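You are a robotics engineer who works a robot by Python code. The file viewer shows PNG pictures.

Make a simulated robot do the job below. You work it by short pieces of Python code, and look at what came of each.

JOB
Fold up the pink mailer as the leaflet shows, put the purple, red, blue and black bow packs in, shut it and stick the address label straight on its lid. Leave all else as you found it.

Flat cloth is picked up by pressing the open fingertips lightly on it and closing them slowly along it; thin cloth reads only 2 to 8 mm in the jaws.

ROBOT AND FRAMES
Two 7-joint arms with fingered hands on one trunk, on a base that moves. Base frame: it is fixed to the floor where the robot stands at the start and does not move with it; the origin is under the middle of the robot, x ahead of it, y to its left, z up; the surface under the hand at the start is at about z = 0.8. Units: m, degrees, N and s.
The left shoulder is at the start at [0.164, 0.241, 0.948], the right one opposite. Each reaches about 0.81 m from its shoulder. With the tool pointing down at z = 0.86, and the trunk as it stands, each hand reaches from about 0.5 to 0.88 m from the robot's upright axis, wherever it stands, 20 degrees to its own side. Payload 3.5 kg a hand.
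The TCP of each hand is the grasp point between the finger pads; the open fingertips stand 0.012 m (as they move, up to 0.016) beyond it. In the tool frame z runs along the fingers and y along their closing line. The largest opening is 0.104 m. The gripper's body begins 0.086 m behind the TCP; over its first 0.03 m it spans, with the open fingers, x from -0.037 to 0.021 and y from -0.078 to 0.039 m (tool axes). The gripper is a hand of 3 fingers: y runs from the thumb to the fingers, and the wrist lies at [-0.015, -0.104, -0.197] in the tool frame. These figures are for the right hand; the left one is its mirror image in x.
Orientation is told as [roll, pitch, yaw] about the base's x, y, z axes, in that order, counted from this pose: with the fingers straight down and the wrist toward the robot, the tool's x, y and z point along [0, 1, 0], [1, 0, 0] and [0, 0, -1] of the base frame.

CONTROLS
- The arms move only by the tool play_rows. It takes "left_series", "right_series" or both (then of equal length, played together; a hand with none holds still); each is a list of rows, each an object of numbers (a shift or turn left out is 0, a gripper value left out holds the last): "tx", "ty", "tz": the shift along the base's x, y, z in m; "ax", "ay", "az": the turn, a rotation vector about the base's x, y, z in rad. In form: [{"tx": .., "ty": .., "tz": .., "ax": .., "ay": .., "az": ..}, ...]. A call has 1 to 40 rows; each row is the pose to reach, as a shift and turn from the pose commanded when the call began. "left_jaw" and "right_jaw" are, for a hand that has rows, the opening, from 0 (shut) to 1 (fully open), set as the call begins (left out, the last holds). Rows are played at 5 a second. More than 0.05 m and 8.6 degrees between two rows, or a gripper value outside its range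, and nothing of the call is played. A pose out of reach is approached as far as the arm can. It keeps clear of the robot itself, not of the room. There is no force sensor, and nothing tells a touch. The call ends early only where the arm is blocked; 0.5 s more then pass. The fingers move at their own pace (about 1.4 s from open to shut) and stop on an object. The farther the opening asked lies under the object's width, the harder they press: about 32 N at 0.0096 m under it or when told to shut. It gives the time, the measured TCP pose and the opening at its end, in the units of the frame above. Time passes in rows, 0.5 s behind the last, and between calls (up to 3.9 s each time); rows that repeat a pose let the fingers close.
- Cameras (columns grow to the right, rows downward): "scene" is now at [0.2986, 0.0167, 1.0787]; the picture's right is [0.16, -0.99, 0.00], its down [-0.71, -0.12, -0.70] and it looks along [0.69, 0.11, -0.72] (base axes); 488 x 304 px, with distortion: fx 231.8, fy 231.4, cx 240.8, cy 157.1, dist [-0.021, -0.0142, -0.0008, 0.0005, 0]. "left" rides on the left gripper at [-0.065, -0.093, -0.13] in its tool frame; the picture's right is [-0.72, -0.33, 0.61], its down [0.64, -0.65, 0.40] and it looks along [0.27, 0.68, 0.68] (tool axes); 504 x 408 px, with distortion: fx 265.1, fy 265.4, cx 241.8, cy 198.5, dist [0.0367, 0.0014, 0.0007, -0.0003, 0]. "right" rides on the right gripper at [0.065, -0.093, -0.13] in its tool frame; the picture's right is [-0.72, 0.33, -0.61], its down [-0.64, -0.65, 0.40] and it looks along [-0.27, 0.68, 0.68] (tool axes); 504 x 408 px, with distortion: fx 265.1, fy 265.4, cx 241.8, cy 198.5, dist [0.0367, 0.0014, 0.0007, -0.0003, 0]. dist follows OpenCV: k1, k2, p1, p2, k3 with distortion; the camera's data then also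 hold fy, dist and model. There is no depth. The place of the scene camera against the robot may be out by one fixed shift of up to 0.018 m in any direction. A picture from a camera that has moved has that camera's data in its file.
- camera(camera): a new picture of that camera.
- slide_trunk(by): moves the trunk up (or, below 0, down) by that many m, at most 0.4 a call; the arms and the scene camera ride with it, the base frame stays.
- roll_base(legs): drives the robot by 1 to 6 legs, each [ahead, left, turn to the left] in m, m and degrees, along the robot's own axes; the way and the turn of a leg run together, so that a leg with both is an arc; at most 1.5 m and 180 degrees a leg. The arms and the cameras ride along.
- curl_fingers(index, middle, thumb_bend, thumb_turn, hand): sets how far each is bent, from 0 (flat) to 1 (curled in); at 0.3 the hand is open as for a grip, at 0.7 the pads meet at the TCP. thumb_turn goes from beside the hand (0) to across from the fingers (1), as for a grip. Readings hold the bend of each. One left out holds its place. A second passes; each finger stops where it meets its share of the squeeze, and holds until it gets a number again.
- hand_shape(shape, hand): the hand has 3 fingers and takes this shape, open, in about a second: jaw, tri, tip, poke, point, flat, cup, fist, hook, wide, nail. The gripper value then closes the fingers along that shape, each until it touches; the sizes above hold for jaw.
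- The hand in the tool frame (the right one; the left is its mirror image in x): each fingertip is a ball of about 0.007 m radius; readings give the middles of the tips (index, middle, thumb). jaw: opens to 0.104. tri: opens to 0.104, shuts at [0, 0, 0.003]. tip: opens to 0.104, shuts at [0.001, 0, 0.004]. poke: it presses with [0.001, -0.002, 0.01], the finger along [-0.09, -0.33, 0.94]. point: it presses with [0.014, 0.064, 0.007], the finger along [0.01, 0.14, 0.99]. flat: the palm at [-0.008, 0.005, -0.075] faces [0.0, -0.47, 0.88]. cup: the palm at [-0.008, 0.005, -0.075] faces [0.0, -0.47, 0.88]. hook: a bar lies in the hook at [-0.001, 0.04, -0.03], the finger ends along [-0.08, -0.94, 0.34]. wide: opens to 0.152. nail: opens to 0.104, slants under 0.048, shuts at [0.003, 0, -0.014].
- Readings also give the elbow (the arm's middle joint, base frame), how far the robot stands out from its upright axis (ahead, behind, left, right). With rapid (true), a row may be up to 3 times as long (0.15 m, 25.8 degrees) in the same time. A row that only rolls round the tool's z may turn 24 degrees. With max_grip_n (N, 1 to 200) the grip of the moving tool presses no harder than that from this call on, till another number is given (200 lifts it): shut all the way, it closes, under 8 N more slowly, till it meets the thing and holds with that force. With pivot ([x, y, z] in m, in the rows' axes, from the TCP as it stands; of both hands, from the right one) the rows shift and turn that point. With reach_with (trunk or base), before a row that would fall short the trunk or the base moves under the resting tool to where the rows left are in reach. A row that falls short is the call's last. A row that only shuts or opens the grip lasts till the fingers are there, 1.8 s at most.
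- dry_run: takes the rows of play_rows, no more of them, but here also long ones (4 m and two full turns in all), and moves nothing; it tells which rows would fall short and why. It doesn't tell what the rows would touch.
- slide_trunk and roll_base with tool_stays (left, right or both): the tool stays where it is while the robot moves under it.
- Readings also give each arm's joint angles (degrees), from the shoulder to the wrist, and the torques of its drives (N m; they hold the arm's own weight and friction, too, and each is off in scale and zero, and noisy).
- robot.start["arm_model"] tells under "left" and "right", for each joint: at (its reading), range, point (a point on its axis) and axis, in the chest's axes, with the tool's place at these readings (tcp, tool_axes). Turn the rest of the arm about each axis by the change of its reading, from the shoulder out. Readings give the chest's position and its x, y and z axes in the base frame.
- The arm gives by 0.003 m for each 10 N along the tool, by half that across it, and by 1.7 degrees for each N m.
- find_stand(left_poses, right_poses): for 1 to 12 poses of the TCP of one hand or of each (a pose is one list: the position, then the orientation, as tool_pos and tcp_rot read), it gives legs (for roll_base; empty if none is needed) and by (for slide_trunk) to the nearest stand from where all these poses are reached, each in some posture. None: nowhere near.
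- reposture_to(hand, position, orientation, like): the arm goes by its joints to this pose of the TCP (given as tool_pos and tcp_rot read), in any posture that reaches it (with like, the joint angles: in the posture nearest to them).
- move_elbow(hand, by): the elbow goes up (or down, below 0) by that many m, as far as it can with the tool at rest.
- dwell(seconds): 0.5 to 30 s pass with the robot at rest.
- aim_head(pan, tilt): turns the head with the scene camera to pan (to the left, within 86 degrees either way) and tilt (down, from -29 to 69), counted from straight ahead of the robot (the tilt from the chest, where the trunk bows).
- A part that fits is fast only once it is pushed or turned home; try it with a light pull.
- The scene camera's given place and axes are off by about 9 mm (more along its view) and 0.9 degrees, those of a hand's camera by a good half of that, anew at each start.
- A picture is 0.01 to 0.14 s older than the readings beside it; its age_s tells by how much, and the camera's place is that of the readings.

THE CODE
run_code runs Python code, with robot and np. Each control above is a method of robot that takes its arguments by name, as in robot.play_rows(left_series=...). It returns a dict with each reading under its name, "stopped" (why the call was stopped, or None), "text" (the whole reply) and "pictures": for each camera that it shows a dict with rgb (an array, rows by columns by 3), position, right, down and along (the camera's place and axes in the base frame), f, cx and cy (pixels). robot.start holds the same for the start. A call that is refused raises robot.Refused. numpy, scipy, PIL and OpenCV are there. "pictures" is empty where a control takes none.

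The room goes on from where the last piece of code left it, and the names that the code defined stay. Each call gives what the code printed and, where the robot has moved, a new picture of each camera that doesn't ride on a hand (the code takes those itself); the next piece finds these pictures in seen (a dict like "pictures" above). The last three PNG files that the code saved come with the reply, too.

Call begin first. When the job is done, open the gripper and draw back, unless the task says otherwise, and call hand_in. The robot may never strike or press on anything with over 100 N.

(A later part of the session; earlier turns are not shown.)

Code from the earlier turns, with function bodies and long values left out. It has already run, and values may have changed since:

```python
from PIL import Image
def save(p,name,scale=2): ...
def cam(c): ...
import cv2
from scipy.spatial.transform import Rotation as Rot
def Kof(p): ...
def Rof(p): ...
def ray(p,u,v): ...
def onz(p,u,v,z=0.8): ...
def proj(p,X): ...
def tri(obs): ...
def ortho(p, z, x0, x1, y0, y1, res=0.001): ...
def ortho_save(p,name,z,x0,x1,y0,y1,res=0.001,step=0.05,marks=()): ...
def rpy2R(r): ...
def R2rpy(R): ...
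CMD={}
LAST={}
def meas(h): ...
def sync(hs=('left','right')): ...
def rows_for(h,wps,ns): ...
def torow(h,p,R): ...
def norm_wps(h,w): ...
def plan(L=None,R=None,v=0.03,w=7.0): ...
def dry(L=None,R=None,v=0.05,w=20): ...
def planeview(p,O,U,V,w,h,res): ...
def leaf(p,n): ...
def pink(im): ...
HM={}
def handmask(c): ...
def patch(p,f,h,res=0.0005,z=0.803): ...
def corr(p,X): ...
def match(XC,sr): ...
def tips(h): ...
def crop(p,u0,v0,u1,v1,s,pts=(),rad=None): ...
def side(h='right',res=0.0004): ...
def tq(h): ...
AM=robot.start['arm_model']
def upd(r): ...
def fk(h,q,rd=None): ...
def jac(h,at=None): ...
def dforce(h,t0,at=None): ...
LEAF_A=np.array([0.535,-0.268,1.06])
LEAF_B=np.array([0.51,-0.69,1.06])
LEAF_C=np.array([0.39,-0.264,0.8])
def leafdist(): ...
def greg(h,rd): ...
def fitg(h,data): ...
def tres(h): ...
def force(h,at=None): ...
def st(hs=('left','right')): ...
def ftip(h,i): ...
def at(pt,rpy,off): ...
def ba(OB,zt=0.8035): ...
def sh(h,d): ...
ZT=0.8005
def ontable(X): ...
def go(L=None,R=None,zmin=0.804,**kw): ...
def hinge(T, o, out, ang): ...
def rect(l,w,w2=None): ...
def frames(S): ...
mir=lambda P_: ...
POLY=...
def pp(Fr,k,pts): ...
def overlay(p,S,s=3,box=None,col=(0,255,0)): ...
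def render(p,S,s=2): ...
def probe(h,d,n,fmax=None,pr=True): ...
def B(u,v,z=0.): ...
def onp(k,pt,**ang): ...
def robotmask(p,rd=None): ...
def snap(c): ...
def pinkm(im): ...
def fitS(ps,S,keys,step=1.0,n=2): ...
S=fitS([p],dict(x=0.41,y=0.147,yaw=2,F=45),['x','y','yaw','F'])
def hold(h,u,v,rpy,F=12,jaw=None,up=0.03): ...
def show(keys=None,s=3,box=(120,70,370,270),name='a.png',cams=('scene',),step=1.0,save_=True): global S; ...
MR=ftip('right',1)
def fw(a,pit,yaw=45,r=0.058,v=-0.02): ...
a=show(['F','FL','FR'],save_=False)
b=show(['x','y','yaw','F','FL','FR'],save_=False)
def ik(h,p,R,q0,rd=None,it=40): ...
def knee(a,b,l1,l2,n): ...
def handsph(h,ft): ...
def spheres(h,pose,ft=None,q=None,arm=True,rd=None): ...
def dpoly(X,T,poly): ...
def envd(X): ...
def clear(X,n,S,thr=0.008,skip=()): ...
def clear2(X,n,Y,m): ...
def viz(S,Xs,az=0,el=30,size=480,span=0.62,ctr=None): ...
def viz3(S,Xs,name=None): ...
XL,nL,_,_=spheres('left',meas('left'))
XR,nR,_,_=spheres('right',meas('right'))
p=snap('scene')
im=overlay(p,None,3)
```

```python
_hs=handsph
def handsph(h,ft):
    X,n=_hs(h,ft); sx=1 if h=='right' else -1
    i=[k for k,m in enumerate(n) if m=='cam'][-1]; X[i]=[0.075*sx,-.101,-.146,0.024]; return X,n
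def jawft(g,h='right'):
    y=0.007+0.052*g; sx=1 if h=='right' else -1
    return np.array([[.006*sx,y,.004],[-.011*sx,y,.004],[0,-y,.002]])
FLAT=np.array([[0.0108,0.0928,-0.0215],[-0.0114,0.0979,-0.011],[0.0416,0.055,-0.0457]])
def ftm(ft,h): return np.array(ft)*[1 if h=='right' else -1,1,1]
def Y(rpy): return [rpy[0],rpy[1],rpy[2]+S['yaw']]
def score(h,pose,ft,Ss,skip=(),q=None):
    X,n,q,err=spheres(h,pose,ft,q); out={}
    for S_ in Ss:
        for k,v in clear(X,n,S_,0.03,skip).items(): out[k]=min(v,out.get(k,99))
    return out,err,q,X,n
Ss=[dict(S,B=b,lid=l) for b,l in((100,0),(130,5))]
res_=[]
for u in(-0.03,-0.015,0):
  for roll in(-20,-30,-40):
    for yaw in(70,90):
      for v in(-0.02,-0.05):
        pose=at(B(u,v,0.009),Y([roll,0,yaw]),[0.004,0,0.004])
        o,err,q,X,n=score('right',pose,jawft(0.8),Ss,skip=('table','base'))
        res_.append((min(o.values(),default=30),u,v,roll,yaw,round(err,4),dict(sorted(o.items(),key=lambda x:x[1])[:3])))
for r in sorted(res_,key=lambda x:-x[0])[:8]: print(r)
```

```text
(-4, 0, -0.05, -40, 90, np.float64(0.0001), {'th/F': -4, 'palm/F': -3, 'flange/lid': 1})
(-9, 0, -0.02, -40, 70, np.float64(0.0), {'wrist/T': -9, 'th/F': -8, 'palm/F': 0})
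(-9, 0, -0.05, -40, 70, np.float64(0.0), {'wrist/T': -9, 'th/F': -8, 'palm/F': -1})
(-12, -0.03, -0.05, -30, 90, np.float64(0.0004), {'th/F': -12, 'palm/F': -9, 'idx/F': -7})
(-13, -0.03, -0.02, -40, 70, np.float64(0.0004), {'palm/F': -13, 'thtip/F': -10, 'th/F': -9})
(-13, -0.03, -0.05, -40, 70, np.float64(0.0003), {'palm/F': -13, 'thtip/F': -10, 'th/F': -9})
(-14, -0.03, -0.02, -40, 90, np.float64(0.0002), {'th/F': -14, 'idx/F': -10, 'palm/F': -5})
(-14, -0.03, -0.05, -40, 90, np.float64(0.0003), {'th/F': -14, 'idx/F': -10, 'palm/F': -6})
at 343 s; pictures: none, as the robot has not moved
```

```python
res_=[]
for u in(-0.02,-0.01,0):
  for roll in(-20,-26,-32):
    for v in(-0.03,-0.06,-0.09):
        pose=at(B(u,v,0.009),Y([roll,0,88]),[0.004,0,0.004])
        X,n,q,err=spheres('right',pose,jawft(0.8))
        cf=min(clear(X,n,S,0.03,('table','base','R','R1','R2')).values(),default=30)
        for l in range(5,-60,-5):
            o=clear(X,n,dict(S,B=129,lid=l),0.0,('table','base','R','R1','R2','F','FR'))
            if not o: break
        for l2 in range(5,-60,-5):
            o=clear(X,n,dict(S,B=129,lid=l2),0.0,('table','base','R','R1','R2','F','FR','DR','T'))
            if not o: break
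        res_.append((l,l2,cf,u,v,roll,round(err,4)))
for r in sorted(res_,key=lambda x:-x[0]):
    if r[2]>3: print(r)
```

```text
(-5, -5, 10, -0.01, -0.06, -26, np.float64(0.0003))
(-5, 0, 10, -0.01, -0.09, -26, np.float64(0.0001))
(-5, -5, 9, 0, -0.06, -32, np.float64(0.0003))
(-5, 0, 9, 0, -0.09, -32, np.float64(0.0005))
(-10, -10, 10, -0.02, -0.06, -20, np.float64(0.0))
(-10, -5, 10, -0.02, -0.09, -20, np.float64(0.0))
(-10, -10, 19, 0, -0.06, -26, np.float64(0.0))
(-10, -5, 19, 0, -0.09, -26, np.float64(0.0))
(-10, -10, 9, 0, -0.03, -32, np.float64(0.0004))
(-15, -15, 19, -0.01, -0.06, -20, np.float64(0.0002))
(-15, -10, 19, -0.01, -0.09, -20, np.float64(0.0))
(-15, -15, 10, -0.01, -0.03, -26, np.float64(0.0))
(-20, -15, 10, -0.02, -0.03, -20, np.float64(0.0003))
(-20, -20, 19, -0.01, -0.03, -20, np.float64(0.0))
(-20, -20, 28, 0, -0.06, -20, np.float64(0.0001))
(-20, -15, 28, 0, -0.09, -20, np.float64(0.0003))
(-20, -20, 19, 0, -0.03, -26, np.float64(0.0004))
(-25, -25, 28, 0, -0.03, -20, np.float64(0.0))
at 343 s; pictures: none, as the robot has not moved
```

```python
go(L=sh('left',[0,0,0.12]),R=([0.24,-0.02,0.92],[0,-10,45]),quiet=True)
go(L=([0.36,0.42,0.98],[0,-5,-60]),R=([0.28,-0.05,1.0],[0,-10,30]),v=0.04)
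r=upd(robot.roll_base(legs=[[0.17,0.02,0]])); sync(); print(r['robot x, y, heading'],r['stopped'])
upd(robot.aim_head(pan=0,tilt=55))
upd(robot.hand_shape(shape='jaw',hand='right')); upd(robot.hand_shape(shape='point',hand='left')); print(LAST['left_fingertips'])
show(['x','y','yaw','F','FL','FR'],box=(90,50,390,290),s=2)
st()
```

```text
left [0.3582, 0.4207, 0.9791] [0.0, -4.8, -59.9] err [-1.8  0.7 -0.9] F [-0.   0.2  0.7] gap 0.0835 q [ 86  60 -69  89 106 -64 -36] 
right [0.2816, -0.0507, 1.0021] [0.4, -10.2, 30.1] err [ 1.6 -0.7  2.1] F [ 1.8  1.2 -2.1] gap 0.0 q [ 114   69 -102  132   65  -50   44] leaf 0.29
[-0.0343, 0.163, -0.1] None
[[-0.0122, 0.0642, -0.0002], [0.0092, -0.0068, -0.0544], [-0.0196, 0.0323, -0.0258]]
{'x': 0.4086, 'y': 0.1445, 'yaw': 2.9, 'F': 81.1, 'FL': -4.8, 'FR': -5.6}
left [0.5263, 0.4417, 0.9799] [-0.1, -4.7, -59.7] err [-0.8  0.   0.4] F [ 0.2 -0.4 -0.4] gap 0.0 q [ 86  60 -69  89 106 -64 -36] 
right [0.45, -0.0304, 1.002] [0.2, -10.1, 30.2] err [ 1.7  0.5 -0.1] F [ 1.1  1.1 -1.2] gap 0.1031 q [ 114   69 -102  132   65  -50   44] leaf 0.24
at 353 s; pictures: scene, a.png
```

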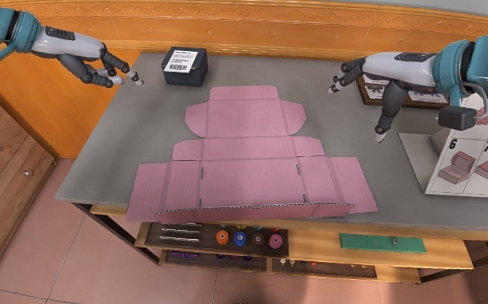

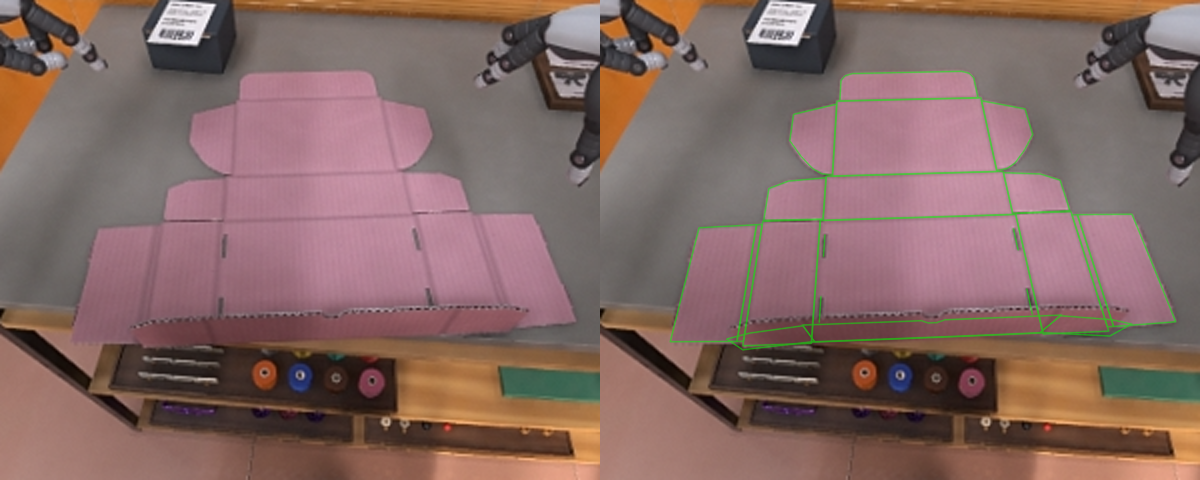

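```python
from scipy.ndimage import map_coordinates
def edgeimg(p):
    if 'eg' not in p:
        im=cv2.GaussianBlur(p['rgb'].astype('f4'),(0,0),0.6); g=np.sqrt((cv2.Sobel(im,-1,1,0)**2+cv2.Sobel(im,-1,0,1)**2).sum(2)); p['eg']=cv2.GaussianBlur(np.minimum(g,200),(0,0),0.9)
    return p['eg']
def visible(p,Fr,X,own):
    o=p['position']; ok=np.ones(len(X),bool)
    for k in POLY:
        if k==own: continue
        T=Fr[k]; a=(o-T[:3,3])@T[:3,:3]; b=(X-T[:3,3])@T[:3,:3]; t=a[2]/(a[2]-b[:,2]+1e-12); Z=o+(X-o)*t[:,None]
        hit=(t>0)&(t<1)&(abs(b[:,2])>0.003)&(dpoly(np.c_[Z,np.zeros(len(Z))],T,POLY[k])<-0.001); ok&=~hit
    return ok
def escore(ps,S,panels):
    Fr=frames(S); tot=0;n=0
    for k in panels:
        V=np.array(POLY[k],float); L=[np.linspace(a,b,max(2,int(np.linalg.norm(b-a)/0.003))) for a,b in zip(V,np.roll(V,-1,0)) if (a[0]>0 or b[0]>0)]
        X=pp(Fr,k,np.concatenate(L))
        for p in ps:
            Xc=(X-p['position'])@Rof(p); ok=(Xc[:,2]>0.02)&(np.hypot(Xc[:,0],Xc[:,1])<1.4*Xc[:,2])&visible(p,Fr,X,k)
            if not ok.any(): continue
            uv=proj(p,X[ok]); H,W=p['rm'].shape; i=(uv[:,0]>1)&(uv[:,0]<W-2)&(uv[:,1]>1)&(uv[:,1]<H-2); uv=uv[i]
            iu=np.round(uv).astype(int); m=p['rm'][iu[:,1],iu[:,0]]==0
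            if p['cam']!='scene': m&=HM[p['cam']][iu[:,1],iu[:,0]]==0
            tot+=map_coordinates(edgeimg(p),[uv[m,1],uv[m,0]],order=1).sum(); n+=m.sum()
    return tot/(n+10)
def scan(ps,k,rng=25,panels=None,step=1.0):
    a=np.arange(-rng,rng+.1,step)+S.get(k,0); sc=[escore(ps,dict(S,**{k:x}),panels or [k]) for x in a]; i=int(np.argmax(sc)); S[k]=round(float(a[i]),1); return S[k],round(sc[i]),round(float(np.median(sc)))
p=snap('scene'); print(scan([p],'F'),scan([p],'FL'),scan([p],'FR'))
gp=onp('F',(0.052,-0.075,0)); print(gp)
pathR=[(gp+[0,0,0.07],Y([0,0,10])),(gp,Y([0,0,0])),(gp+[0.0,0,0.11],Y([12,8,0]))]
print(dry(R=pathR))
IL=ftip('left',0)
pathL=[at(B(0.14,0.28,0.05),Y([0,-25,-80]),IL),at(B(0.14,0.23,0.008),Y([0,-25,-80]),IL),at(B(0.14,0.1,0.008),Y([0,-25,-80]),IL)]
print(dry(L=pathL))
for pit in(-20,-30,-40):
  for roll in (0,20,40):
    pose=at(B(0.14,0.1,0.008),Y([roll,pit,-80]),IL); X,n,q,err=spheres('left',pose); print(pit,roll,clear(X,n,S,0.02,list(POLY)),err,q.round())
```

```text
(87.1, 95, 56) (-29.8, 94, 67) (-1.6, 84, 54)
[0.3228 0.2152 0.8539]
every row is in reach
every row is in reach
-20 0 {'th/table': 13, 'idxtip/table': 2, 'thtip/table': 14} 0.0002725816591243391 [ 67.  37. -75.  63. 130. -49. -83.]
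-20 20 {'th/table': 7, 'idxtip/table': 2, 'thtip/table': 8} 2.0126809118743773e-05 [ 62.  47. -78.  86. 116. -22. -79.]
-20 40 {'th/table': -3, 'cam/table': -4, 'idxtip/table': 2, 'thtip/table': -2} 2.4799589890453112e-05 [ 49.  49. -69.  98.  30.  -8. -14.]
-30 0 {'th/table': -3, 'idxtip/table': 2, 'midtip/table': 12, 'thtip/table': -2, 'mid/table': 12} 1.1025201885122081e-05 [  62.   35.  -72.   54.  144.  -53. -100.]
-30 20 {'th/table': -8, 'cam/table': 3, 'idxtip/table': 2, 'midtip/table': 16, 'thtip/table': -7, 'mid/table': 16} 0.000362969319379315 [  52.   44.  -67.   79.  140.  -26. -108.]
-30 40 {'th/table': -13, 'cam/table': -24, 'idxtip/table': 2, 'flange/table': 18, 'midtip/table': 15, 'thtip/table': -11, 'mid/table': 16} 0.00032181833583034246 [ 57.  49. -87.  91.  74.  15. -48.]
-40 0 {'th/table': -13, 'cam/table': -9, 'idxtip/table': 2, 'flange/table': 6, 'midtip/table': -2, 'palm/table': 19, 'thtip/table': -11, 'wrist/table': 4, 'mid/table': 3} 7.807172667795585e-05 [  59.   28.  -69.   40.  155.  -63. -113.]
-40 20 {'th/table': -13, 'cam/table': -24, 'idxtip/table': 2, 'flange/table': 4, 'midtip/table': 1, 'palm/table': 14, 'thtip/table': -11, 'wrist/table': 2, 'mid/table': 7} 1.2382772030855365e-05 [  45.   39.  -60.   70.  156.  -35. -127.]
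-40 40 {'th/table': -15, 'cam/table': -24, 'idxtip/table': 2, 'flange/table': -12, 'midtip/table': -1, 'palm/table': -2, 'fore/table': 6, 'thtip/table': -11, 'wrist/table': -18, 'mid/table': 7} 4.9074318323126686e-05 [ 52.  46. -84.  83.  54.  27. -27.]
at 353 s; pictures: scene
```

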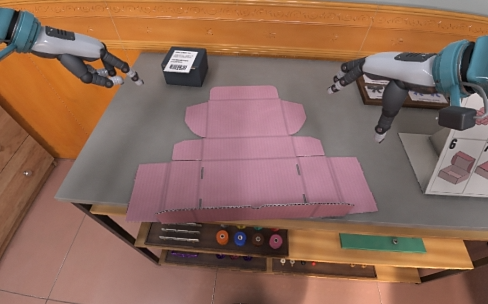

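```python
S.update(F=89,FL=-4,FR=-4)
r=upd(robot.slide_trunk(by=-0.05)); sync(); print(r['chest position'])
upd(robot.hand_shape(shape='flat',hand='left'))
ML=ftip('left',1); print(LAST['left_fingertips'])
def rot_about(pose,o,axis,deg):
    Q=Rot.from_rotvec(np.array(axis)*np.radians(deg)).as_matrix(); return (o+Q@(pose[0]-o),Q@pose[1])
EU=lambda:B(1,0)-B(0,0); EV=lambda:B(0,1)-B(0,0)
gp=onp('F',(0.052,-0.095,0)); g0=(gp,rpy2R(Y([0,0,0])))
pathR=[(gp+[0,0,0.07],Y([0,0,0])),g0,rot_about(g0,B(0,-0.16,0),EU(),18)]
print(dry(R=pathR))
pathL=[at(B(0.21,0.25,0.06),Y([0,-15,-72]),ML),at(B(0.21,0.23,0.009),Y([0,-22,-72]),ML),at(B(0.26,0.06,0.009),Y([0,-22,-72]),ML)]
print(dry(L=pathL))
St=dict(S,roll=18,z=0.16*np.sin(np.radians(18)),R=12,B=0)
XL,nL,q,err=spheres('left',pathL[-1]); XR,nR,q2,err2=spheres('right',pathR[-1],jawft(0.03))
print(clear(XL,nL,St,0.02),clear(XR,nR,St,0.02),clear2(XL,nL,XR,nR),q.round(),q2.round())
print(clear(*spheres('left',pathL[1])[:2],S,0.02))
viz3(St,[XL,XR],'a.png');
```

```text
[0.0488, 0.1655, 1.1105]
[[-0.0121, 0.0938, -0.0226], [0.0117, 0.1024, -0.0149], [-0.0417, 0.0559, -0.0472]]
every row is in reach
every row is in reach
{'midtip/table': 3, 'idxtip/table': 7, 'th/table': 16, 'thtip/table': 15} {'midtip/F': 0, 'idxtip/F': 0, 'mid/F': 18, 'thtip/F': -1} (157, 'upper', 'cam') [ 64.  24. -45.  51. 103. -58. -74.] [  82.   10.  -75.  140.   41. -114.  112.]
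{'midtip/table': 3, 'idxtip/table': 7, 'th/table': 16, 'thtip/table': 15}
at 355 s; pictures: scene, a.png
```

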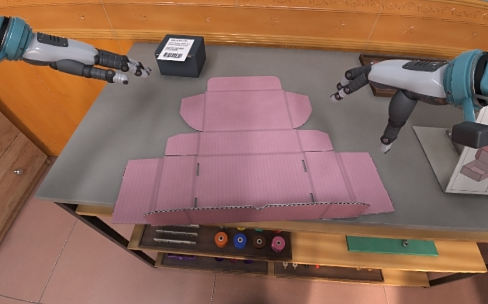

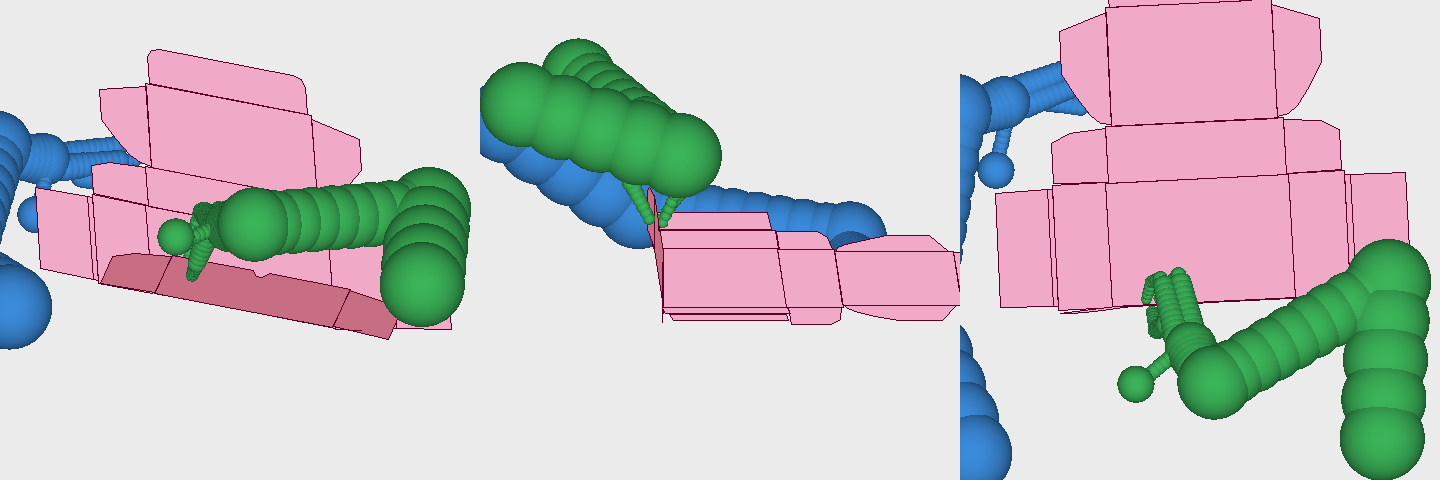

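```python
show(['x','y','yaw'],save_=False)
go(L=[at(B(0.21,0.25,0.06),Y([0,-15,-72]),ML),at(B(0.21,0.23,0.014),Y([0,-22,-72]),ML)])
gp=onp('F',(0.052,-0.095,0))
go(R=[(gp+[0,-0.03,0.09],Y([0,0,0])),(gp+[0,0,0.05],None)],rj=0.35)
go(R=(gp,None),v=0.015)
save(snap('right'),'a.png',2)
go(R=(None,None),rj=0.0,max_grip_n=20)
save(snap('right'),'b.png',2); print(tips('right'))
```

```text
{'x': 0.4079, 'y': 0.1443, 'yaw': 2.9, 'F': 89.0, 'FL': -4.0, 'FR': -4.0}
left [0.5626, 0.465, 0.7628] [0.0, -22.1, -69.2] err [-0.6  1.1 -1. ] F [ 0.5 -0.1 -0.7] gap 0.0001 q [ 52  40 -28  56 106 -74 -83] 
right [0.3242, 0.2348, 0.905] [0.1, -0.2, 3.2] err [ 1.4 -0.3  1. ] F [ 0.8  0.6 -1.2] gap 0.0358 q [ 108   -4  -94  123   61 -104  122] leaf 0.31
right [0.324, 0.2357, 0.8544] [0.0, -0.2, 3.2] err [1.2 0.6 0.4] F [-0.6 -0.2  0.7] gap 0.0358 q [  97   -5  -99  122   50 -106  121] leaf 0.29
right [0.324, 0.2357, 0.8543] [0.0, -0.2, 3.2] err [1.2 0.6 0.3] F [-0.6  0.1  0.2] gap 0.0001 q [  98   -4  -99  122   50 -106  121] leaf 0.29
[[0.3295 0.2417 0.8516]
 [0.3307 0.2248 0.8504]
 [0.3177 0.2352 0.8514]]
at 364 s; pictures: scene, a.png, b.png
```

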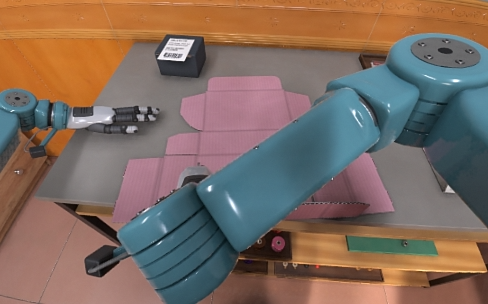

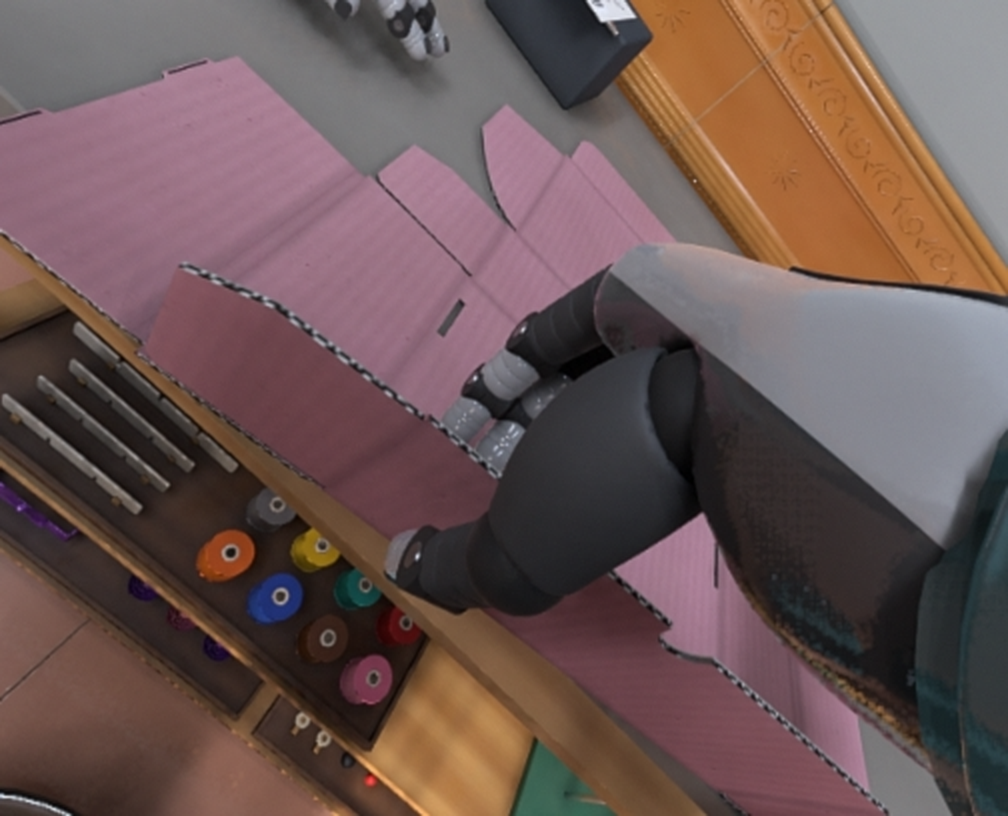

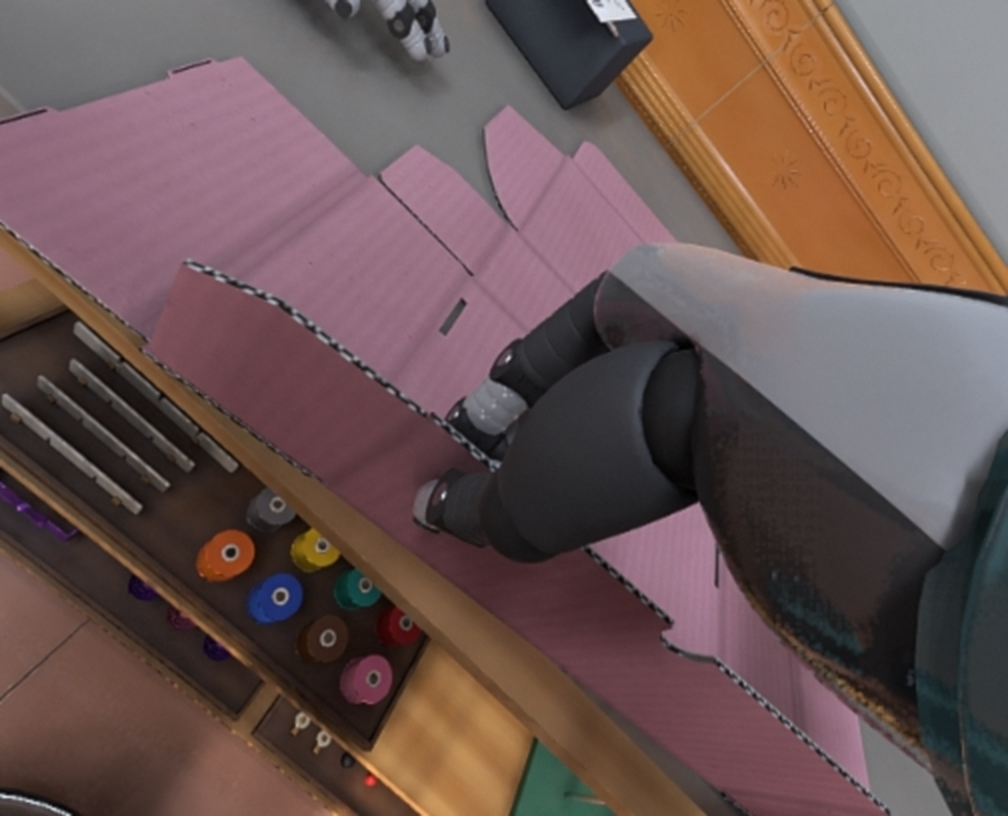

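```python
G0=CMD['right']; PIV=B(0,-0.19,0); eu=EU()
go(R=[rot_about(G0,PIV,eu,a) for a in(6,12,17)],v=0.012,w=3)
save(snap('left'),'a.png',2); save(snap('right'),'b.png',2)
```

```text
right [0.3228, 0.2074, 0.9337] [16.9, -0.1, 3.0] err [-1.4 -0.1 -1.3] F [ 0.9 -0.  -1.7] gap 0.0001 q [104  12 -88 139  53 -99 127] leaf 0.23
at 366 s; pictures: scene, a.png, b.png
```

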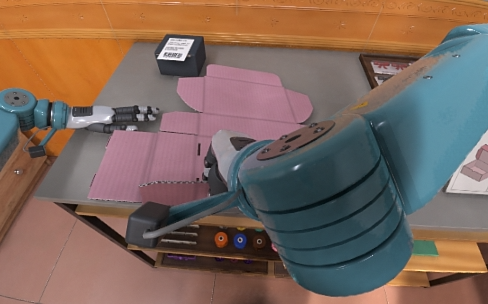

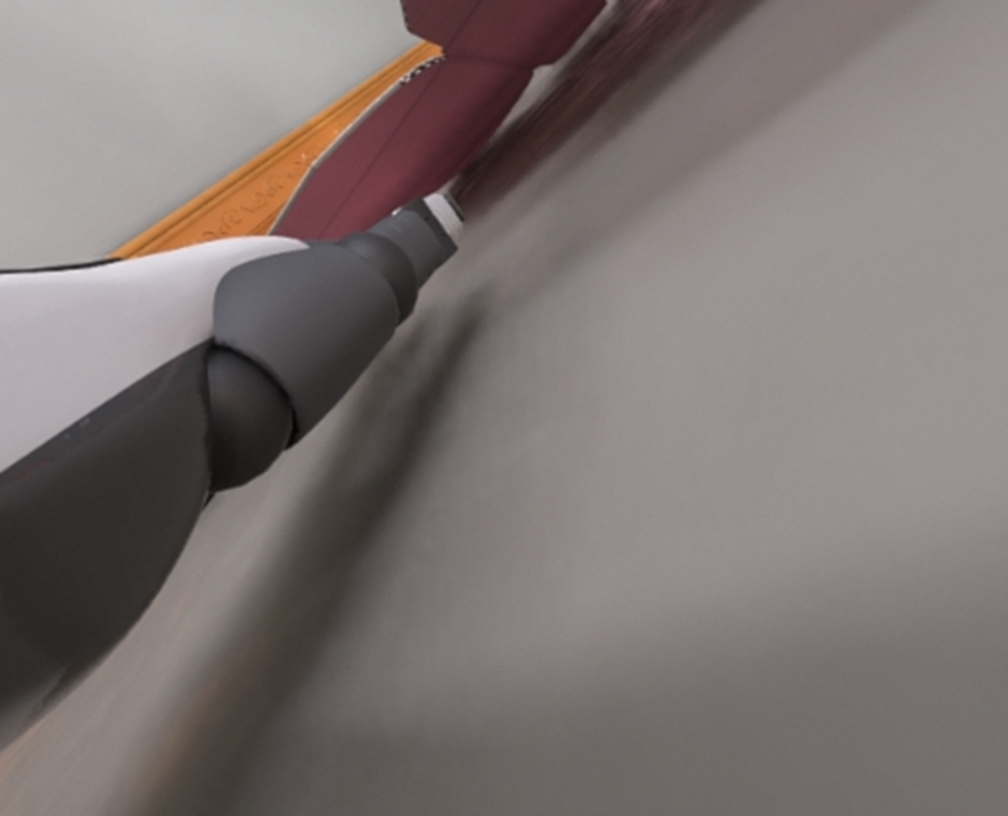

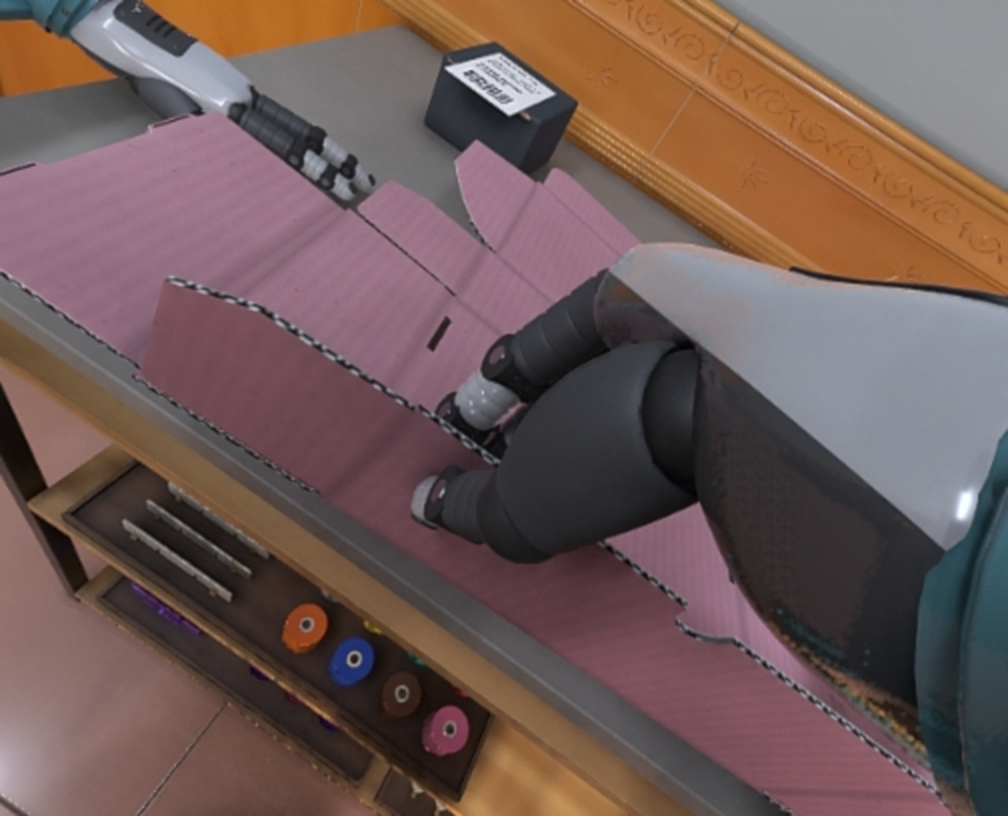

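```python
go(L=at(B(0.255,0.065,0.012),Y([0,-22,-72]),ML),v=0.015)
a=overlay(snap('right'),None,1); b=overlay(snap('left'),None,1)
go(R=[rot_about(G0,PIV,eu,a) for a in(12,6,0)],v=0.012,w=3)
c=overlay(snap('right'),None,1); d=overlay(snap('left'),None,1)
Image.fromarray(np.vstack([np.hstack([a,b]),np.hstack([c,d])])).save('a.png')
```

```text
left [0.6162, 0.3029, 0.7619] [-0.1, -22.0, -69.2] err [-0.3  1.5  0.1] F [-0.4  0.5  0.5] gap 0.0001 q [ 60  23 -37  54  96 -62 -72] 
right [0.3245, 0.2332, 0.8539] [0.1, 0.0, 2.9] err [ 1.7 -1.9 -0.1] F [0.1 0.2 0.6] gap 0.0001 q [  97   -4  -99  122   50 -106  121] leaf 0.29
at 371 s; pictures: scene, a.png
```

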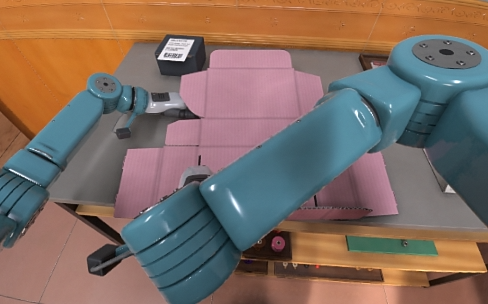

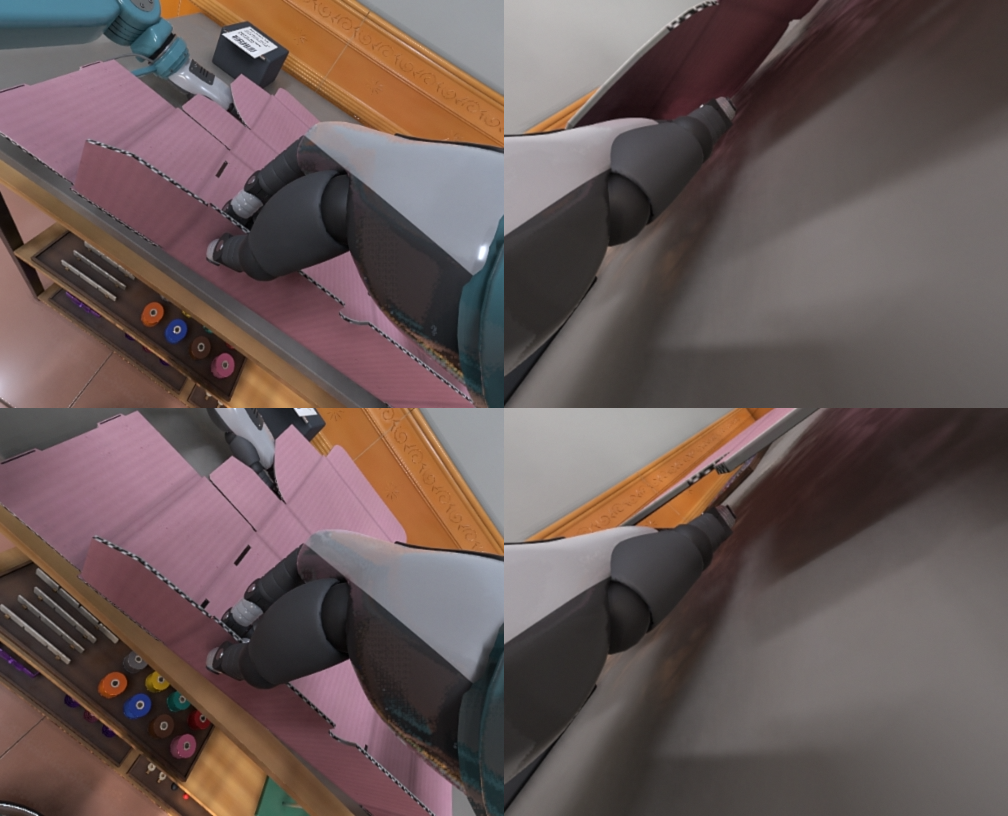

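```python
go(R=(None,None),rj=0.35,quiet=True)
go(R=sh('right',[0,0,0.06]),quiet=True)
HP=lambda z:at(B(-0.005,-0.05,z),Y([-24,0,88]),[0.004,0,0.004])
path=[(B(-0.03,-0.06,0.14),Y([-10,0,50])),HP(0.06)]
print(dry(R=path+[HP(0.01)]))
go(R=path,rj=0.8,max_grip_n=200)
S.update(B=12,lid=0)
show(['x','y','yaw','B','lid'],box=(90,30,400,250),s=2)
```

```text
every row is in reach
right [0.4094, 0.0928, 0.8664] [-23.9, 0.0, 90.9] err [ 1.9 -1.3 -0.9] F [-0.  -0.2  0.5] gap 0.0858 q [ 105   48 -106  132   58  -40   -1] leaf 0.21
{'x': 0.4123, 'y': 0.1626, 'yaw': -1.6, 'F': 89.0, 'FL': -4.0, 'FR': -4.0, 'B': 53.4, 'lid': -47.7}
at 377 s; pictures: scene, a.png
```

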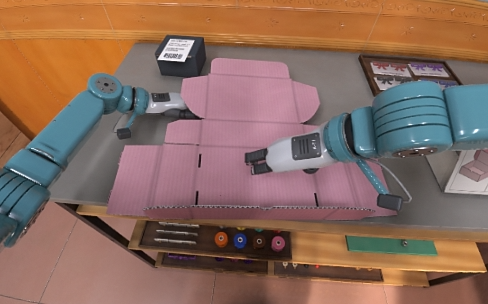

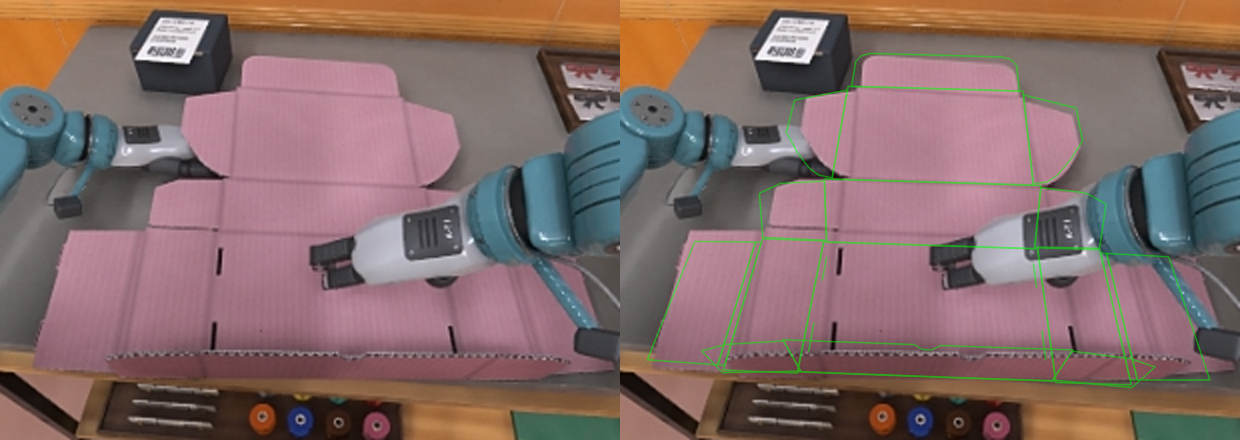

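```python
S.update(x=0.408,y=0.144,yaw=2,B=15,lid=0)
go(R=HP(0.016),v=0.01)
probe('right',[0,0,-0.002],10,14,pr=True)
show(['x','y','yaw','B','lid','DL'],box=(90,30,400,250),s=2)
```

```text
right [0.407, 0.0931, 0.8248] [-23.9, -0.3, 90.0] err [ 0.2 -0.8  1.5] F [-1.3  0.3  5. ] gap 0.0866 q [  97   47 -107  130   48  -39    2] leaf 0.19
r [0.4068 0.0939 0.8213] [ 0.3 -0.2  2. ] F [-0.6 -1.8  6.2] idx [0.4048 0.1368 0.8167] th [0.4084 0.0493 0.8195]
r [0.4068 0.0939 0.8193] [0.7 0.  1.7] F [-0.4 -0.6  6.2] idx [0.4042 0.1446 0.8158] th [0.4082 0.0448 0.8175]
r [0.4068 0.0939 0.8173] [ 1.3 -0.4  3.1] F [-0.2 -0.4  7.4] idx [0.4041 0.143  0.8145] th [0.41   0.0433 0.8169]
r [0.4068 0.0939 0.8153] [1.3 0.3 4.2] F [-0.5  0.6  8.1] idx [0.4041 0.1437 0.8137] th [0.41   0.044  0.8159]
r [0.4068 0.0939 0.8133] [2.3 0.9 3.1] F [-0.8  0.9  9.3] idx [0.4054 0.1434 0.8112] th [0.411  0.0447 0.8126]
r [0.4068 0.0939 0.8113] [0.6 0.4 2.9] F [-0.5  0.8 10.5] idx [0.4037 0.1429 0.809 ] th [0.4093 0.0442 0.8104]
r [0.4068 0.0939 0.8093] [0.6 0.8 4.4] F [ 1.4  2.4 10.7] idx [0.403  0.1428 0.8086] th [0.4093 0.0446 0.8098]
r [0.4068 0.0939 0.8073] [1.2 1.6 8.2] F [-1.1  1.2 16.7] idx [0.4037 0.1437 0.8106] th [0.4099 0.0454 0.8113]
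{'x': 0.4082, 'y': 0.139, 'yaw': 0.9, 'F': 89.0, 'FL': -4.0, 'FR': -4.0, 'B': 36.3, 'lid': -19.6, 'DL': 10.2}
at 384 s; pictures: scene, a.png
```

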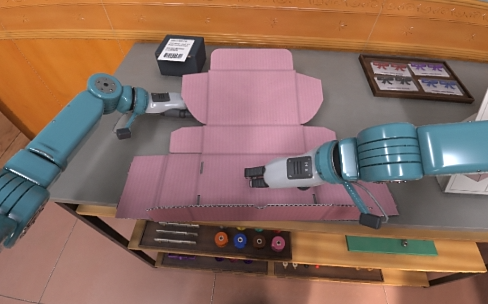

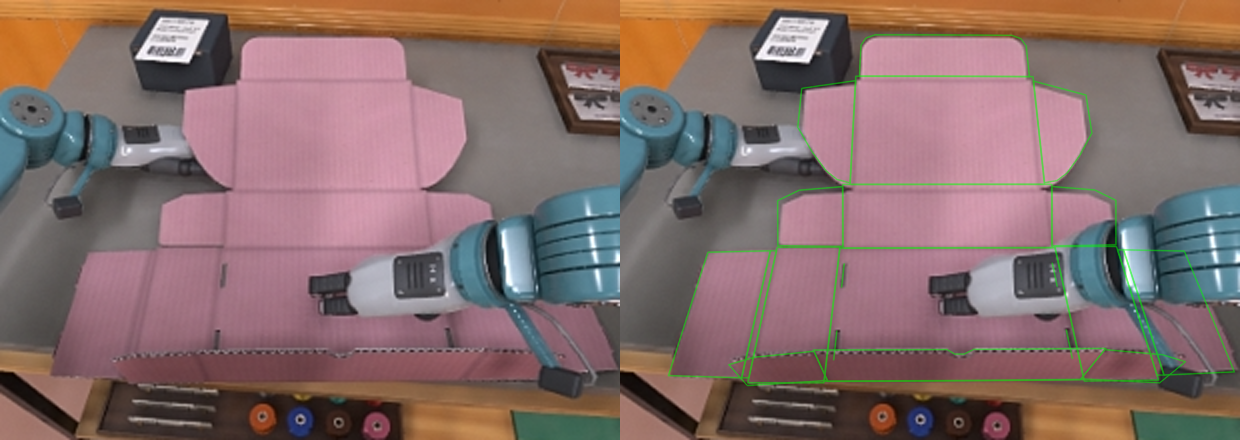

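```python
S.update(B=20,lid=0,DL=5)
def touch(h,S_,k,pt,rpy,off,panels,side=-1,ft=None):
    Fr=frames(S_); nrm=Fr[k][:3,2]*side; pose=at(pp(Fr,k,[(*pt,0)])[0]+nrm*0.06,rpy,off)
    X,n,_,_=spheres(h,pose,ft,arm=False); d=0
    for it in range(30):
        Z=X.copy(); Z[:,:3]-=nrm*d; D={q:dpoly(Z,Fr[q],POLY[q]) for q in panels}; q=min(D,key=lambda q:D[q].min()); m=D[q].min()
        if abs(m)<2e-4: break
        d+=m
    return (pose[0]-nrm*d,pose[1]),(str(n[D[q].argmin()]),q,round((0.06-d)*1000))
TL=ftip('left',2); print(tips('left'))
PL=[]
q=None
for b,r,pit,yaw in [(25,0.115,-22,-75),(35,0.105,-22,-80),(45,0.10,-20,-84),(60,0.09,-15,-86),(75,0.075,-8,-88),(90,0.06,0,-88),(105,0.058,0,-85),(118,0.058,0,-80),(129,0.058,0,-80)]:
    S_=dict(S,B=b,lid=0 if b<115 else -8,DL=0)
    pose,c=touch('left',S_,'B',(r,0.09),Y([0,pit,yaw]),TL,['B','lid'])
    X,n,q,err=spheres('left',pose,q=q); print(b,c,clear(X,n,S_,0.006),round(err,4),q.round()); PL.append((b,pose))
print(dry(L=[p for b,p in PL]))
XR,nR,_,_=spheres('right',meas('right')); print(clear2(X,n,XR,nR),clear(XR,nR,S_))
viz3(S_,[X,XR],'a.png');
```

```text
[[0.6318 0.2232 0.8198]
 [0.6576 0.2213 0.8192]
 [0.5898 0.2545 0.8275]]
25 ('idx', 'lid', 15) {'idxtip/lid': 3, 'thtip/lid': 0, 'idx/lid': 0, 'th/DL': -8, 'palm/DL': -16, 'thtip/DL': -5, 'idx/DL': -2, 'mid/DL': 1} 0.0002 [ 66.  17. -38.  42.  97. -66. -79.]
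35 ('thtip', 'lid', 13) {'thtip/lid': 0, 'idx/lid': 5, 'palm/DL': -14, 'th/DL': -6, 'thtip/DL': -5, 'idx/DL': 3} 0.0 [ 67.  17. -38.  43.  97. -71. -80.]
45 ('thtip', 'lid', 13) {'thtip/lid': 0, 'palm/DL': -9, 'th/DL': -5, 'thtip/DL': -4} 0.0 [ 68.  18. -38.  47.  96. -75. -78.]
60 ('thtip', 'lid', 13) {'thtip/lid': 0, 'palm/DL': -2, 'th/DL': -5, 'thtip/DL': -4} 0.0002 [ 66.  22. -40.  60.  92. -77. -69.]
75 ('thtip', 'lid', 11) {'thtip/B': 2, 'thtip/lid': 0, 'th/DL': -3, 'thtip/DL': -2} 0.0001 [ 65.  25. -42.  70.  87. -80. -61.]
90 ('thtip', 'B', 9) {'thtip/B': 0, 'th/BL': 5, 'thtip/BL': 1, 'thtip/lid': 0, 'th/DL': 0, 'thtip/DL': 0} 0.0 [ 65.  26. -44.  78.  80. -83. -53.]
105 ('thtip', 'B', 10) {'thtip/B': 0, 'thtip/BL': 3, 'thtip/lid': 3, 'th/DL': 4, 'thtip/DL': 3} 0.0 [ 62.  30. -44.  86.  79. -81. -46.]
118 ('thtip', 'B', 10) {'thtip/B': 0, 'thtip/BL': 4, 'thtip/lid': 3, 'th/DL': 3, 'thtip/DL': 4} 0.0 [ 58.  33. -43.  94.  77. -78. -38.]
129 ('thtip', 'B', 10) {'thtip/B': 0, 'thtip/lid': 6} 0.0003 [ 56.  35. -43.  97.  76. -77. -37.]
every row is in reach
(77, 'idxtip', 'midtip') {'midtip/base': 7, 'idxtip/base': 0, 'thtip/base': 0, 'palm/lid': 6, 'wrist/lid': -3, 'flange/lid': -2, 'wrist/T': -3, 'flange/T': 5, 'wrist/DR': -9, 'flange/DR': -1, 'idxtip/table': 3, 'thtip/table': 3}
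at 384 s; pictures: scene, a.png
```

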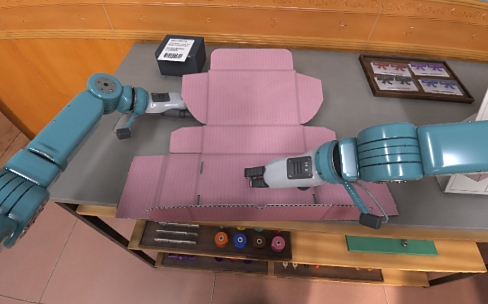

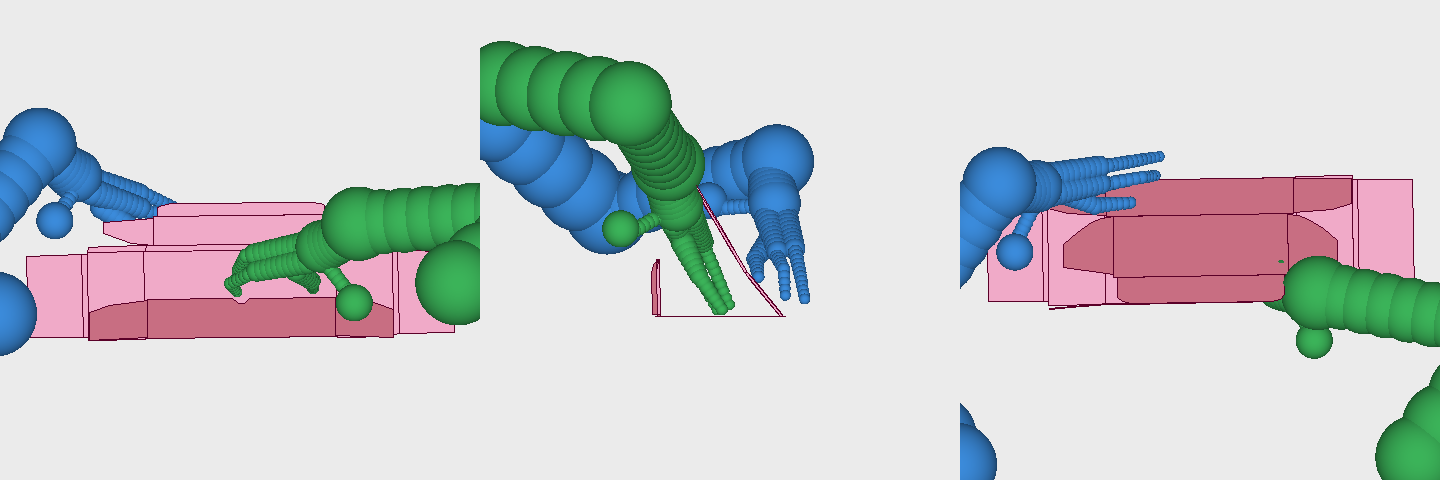

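```python
for b,pose in PL[:6]:
    ok=go(L=pose,v=0.008,w=3,quiet=True); print(b,np.round(force('left'),1),np.round(force('right'),1),np.round((tips('left')[2]-(pose[0]+pose[1]@TL))*1000,1))
    if not ok: break
S.update(B=85,lid=0,DL=0)
show(['x','y','yaw','B','lid'],box=(90,0,400,250),s=2)
```

```text
25 [-0.2  2.1 -1.3] [-1.  -0.1 17.3] [-2.1  2.1 -0.9]
35 [ 2.3  1.7 -0.9] [-0.5  0.9 16.5] [ 2.7 -0.4 -0.6]
45 [ 2.1  0.5 -2.1] [-0.7  1.  16.8] [-0.8 -2.1 -0.7]
60 [ 3.7  0.2 -1.2] [-1.7 -0.  17.3] [ 0.8 -1.2 -0.6]
75 [3.  0.4 1. ] [-1.2  1.4 15.7] [ 0.1 -0.9  0.4]
90 [2.7 0.8 1.8] [-1.1  0.4 16.6] [-0.3  0.2  0.4]
{'x': 0.4076, 'y': 0.1389, 'yaw': 1.4, 'F': 89.0, 'FL': -4.0, 'FR': -4.0, 'B': 93.5, 'lid': -5.4, 'DL': 0.0}
at 392 s; pictures: scene, a.png
```

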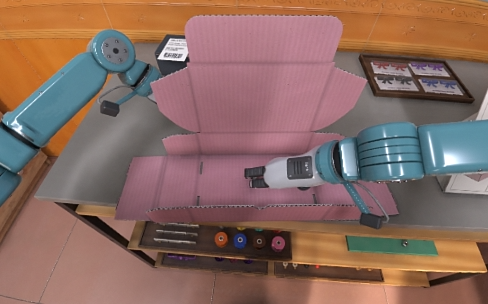

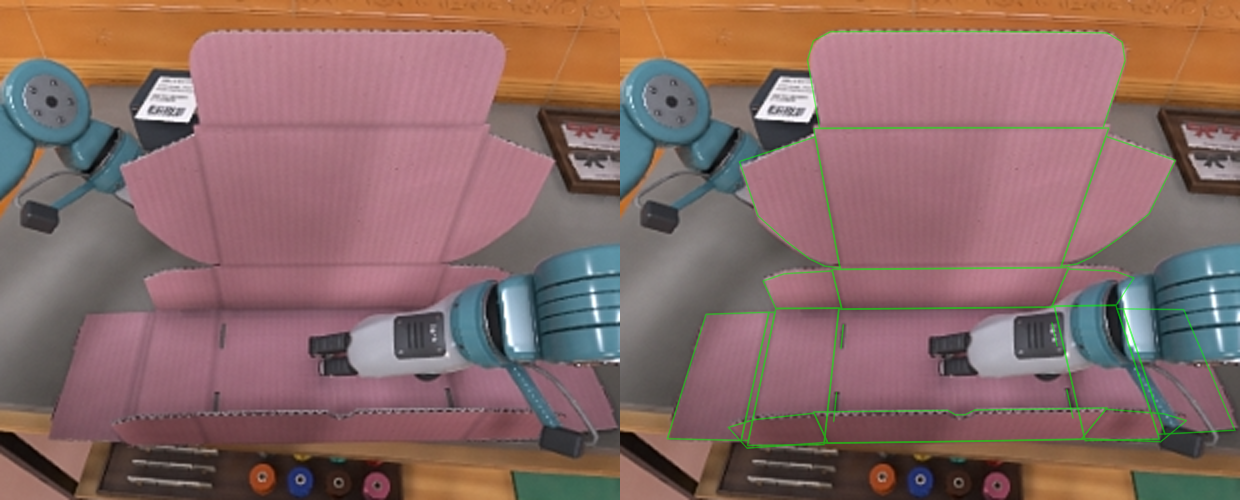

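```python
def bpose(b,yaw=-80): return touch('left',dict(S,B=b,lid=-5,DL=0),'B',(0.058,0.09),Y([0,0,yaw]),TL,['B'])[0]
for b,yaw in[(105,-85),(117,-80),(127,-80)]:
    pose=bpose(b,yaw); ok=go(L=pose,v=0.008,w=3,quiet=True); print(b,np.round(force('left'),1),np.round(force('right'),1),np.round((tips('left')[2]-(pose[0]+pose[1]@TL))*1000,1))
S.update(B=127,lid=-10); a=show(None,box=(90,0,400,304),s=2,save_=False)
go(L=[bpose(110,-82),bpose(90,-88),bpose(72,-88)],v=0.008,w=3)
S.update(B=88,lid=0); b=show(['x','y','yaw','B','lid'],box=(90,0,400,304),s=2,save_=False)
Image.fromarray(np.vstack([a,b])).save('a.png')
```

```text
105 [ 2.6 -0.3  0.7] [-0.4  2.4 15.5] [ 2.5 -1.8  0.8]
117 [2.7 0.  2.9] [-0.5  2.2 15.3] [13.2 -0.4  3.3]
127 [3.1 0.6 6.9] [-1.2  1.5 15.6] [12.9 -0.5  5.9]
{'x': 0.4076, 'y': 0.1389, 'yaw': 1.4, 'F': 89.0, 'FL': -4.0, 'FR': -4.0, 'B': 127, 'lid': -10, 'DL': 0.0}
left [0.5409, 0.291, 0.809] [-0.4, -0.2, -86.4] err [-0.7  0.   0.4] F [0.3 0.5 0.3] gap 0.0001 q [ 68  28 -50  75  85 -79 -53] 
{'x': 0.4079, 'y': 0.1392, 'yaw': 1.4, 'F': 89.0, 'FL': -4.0, 'FR': -4.0, 'B': 84.4, 'lid': -5.7, 'DL': 0.0}
at 398 s; pictures: scene, a.png
```

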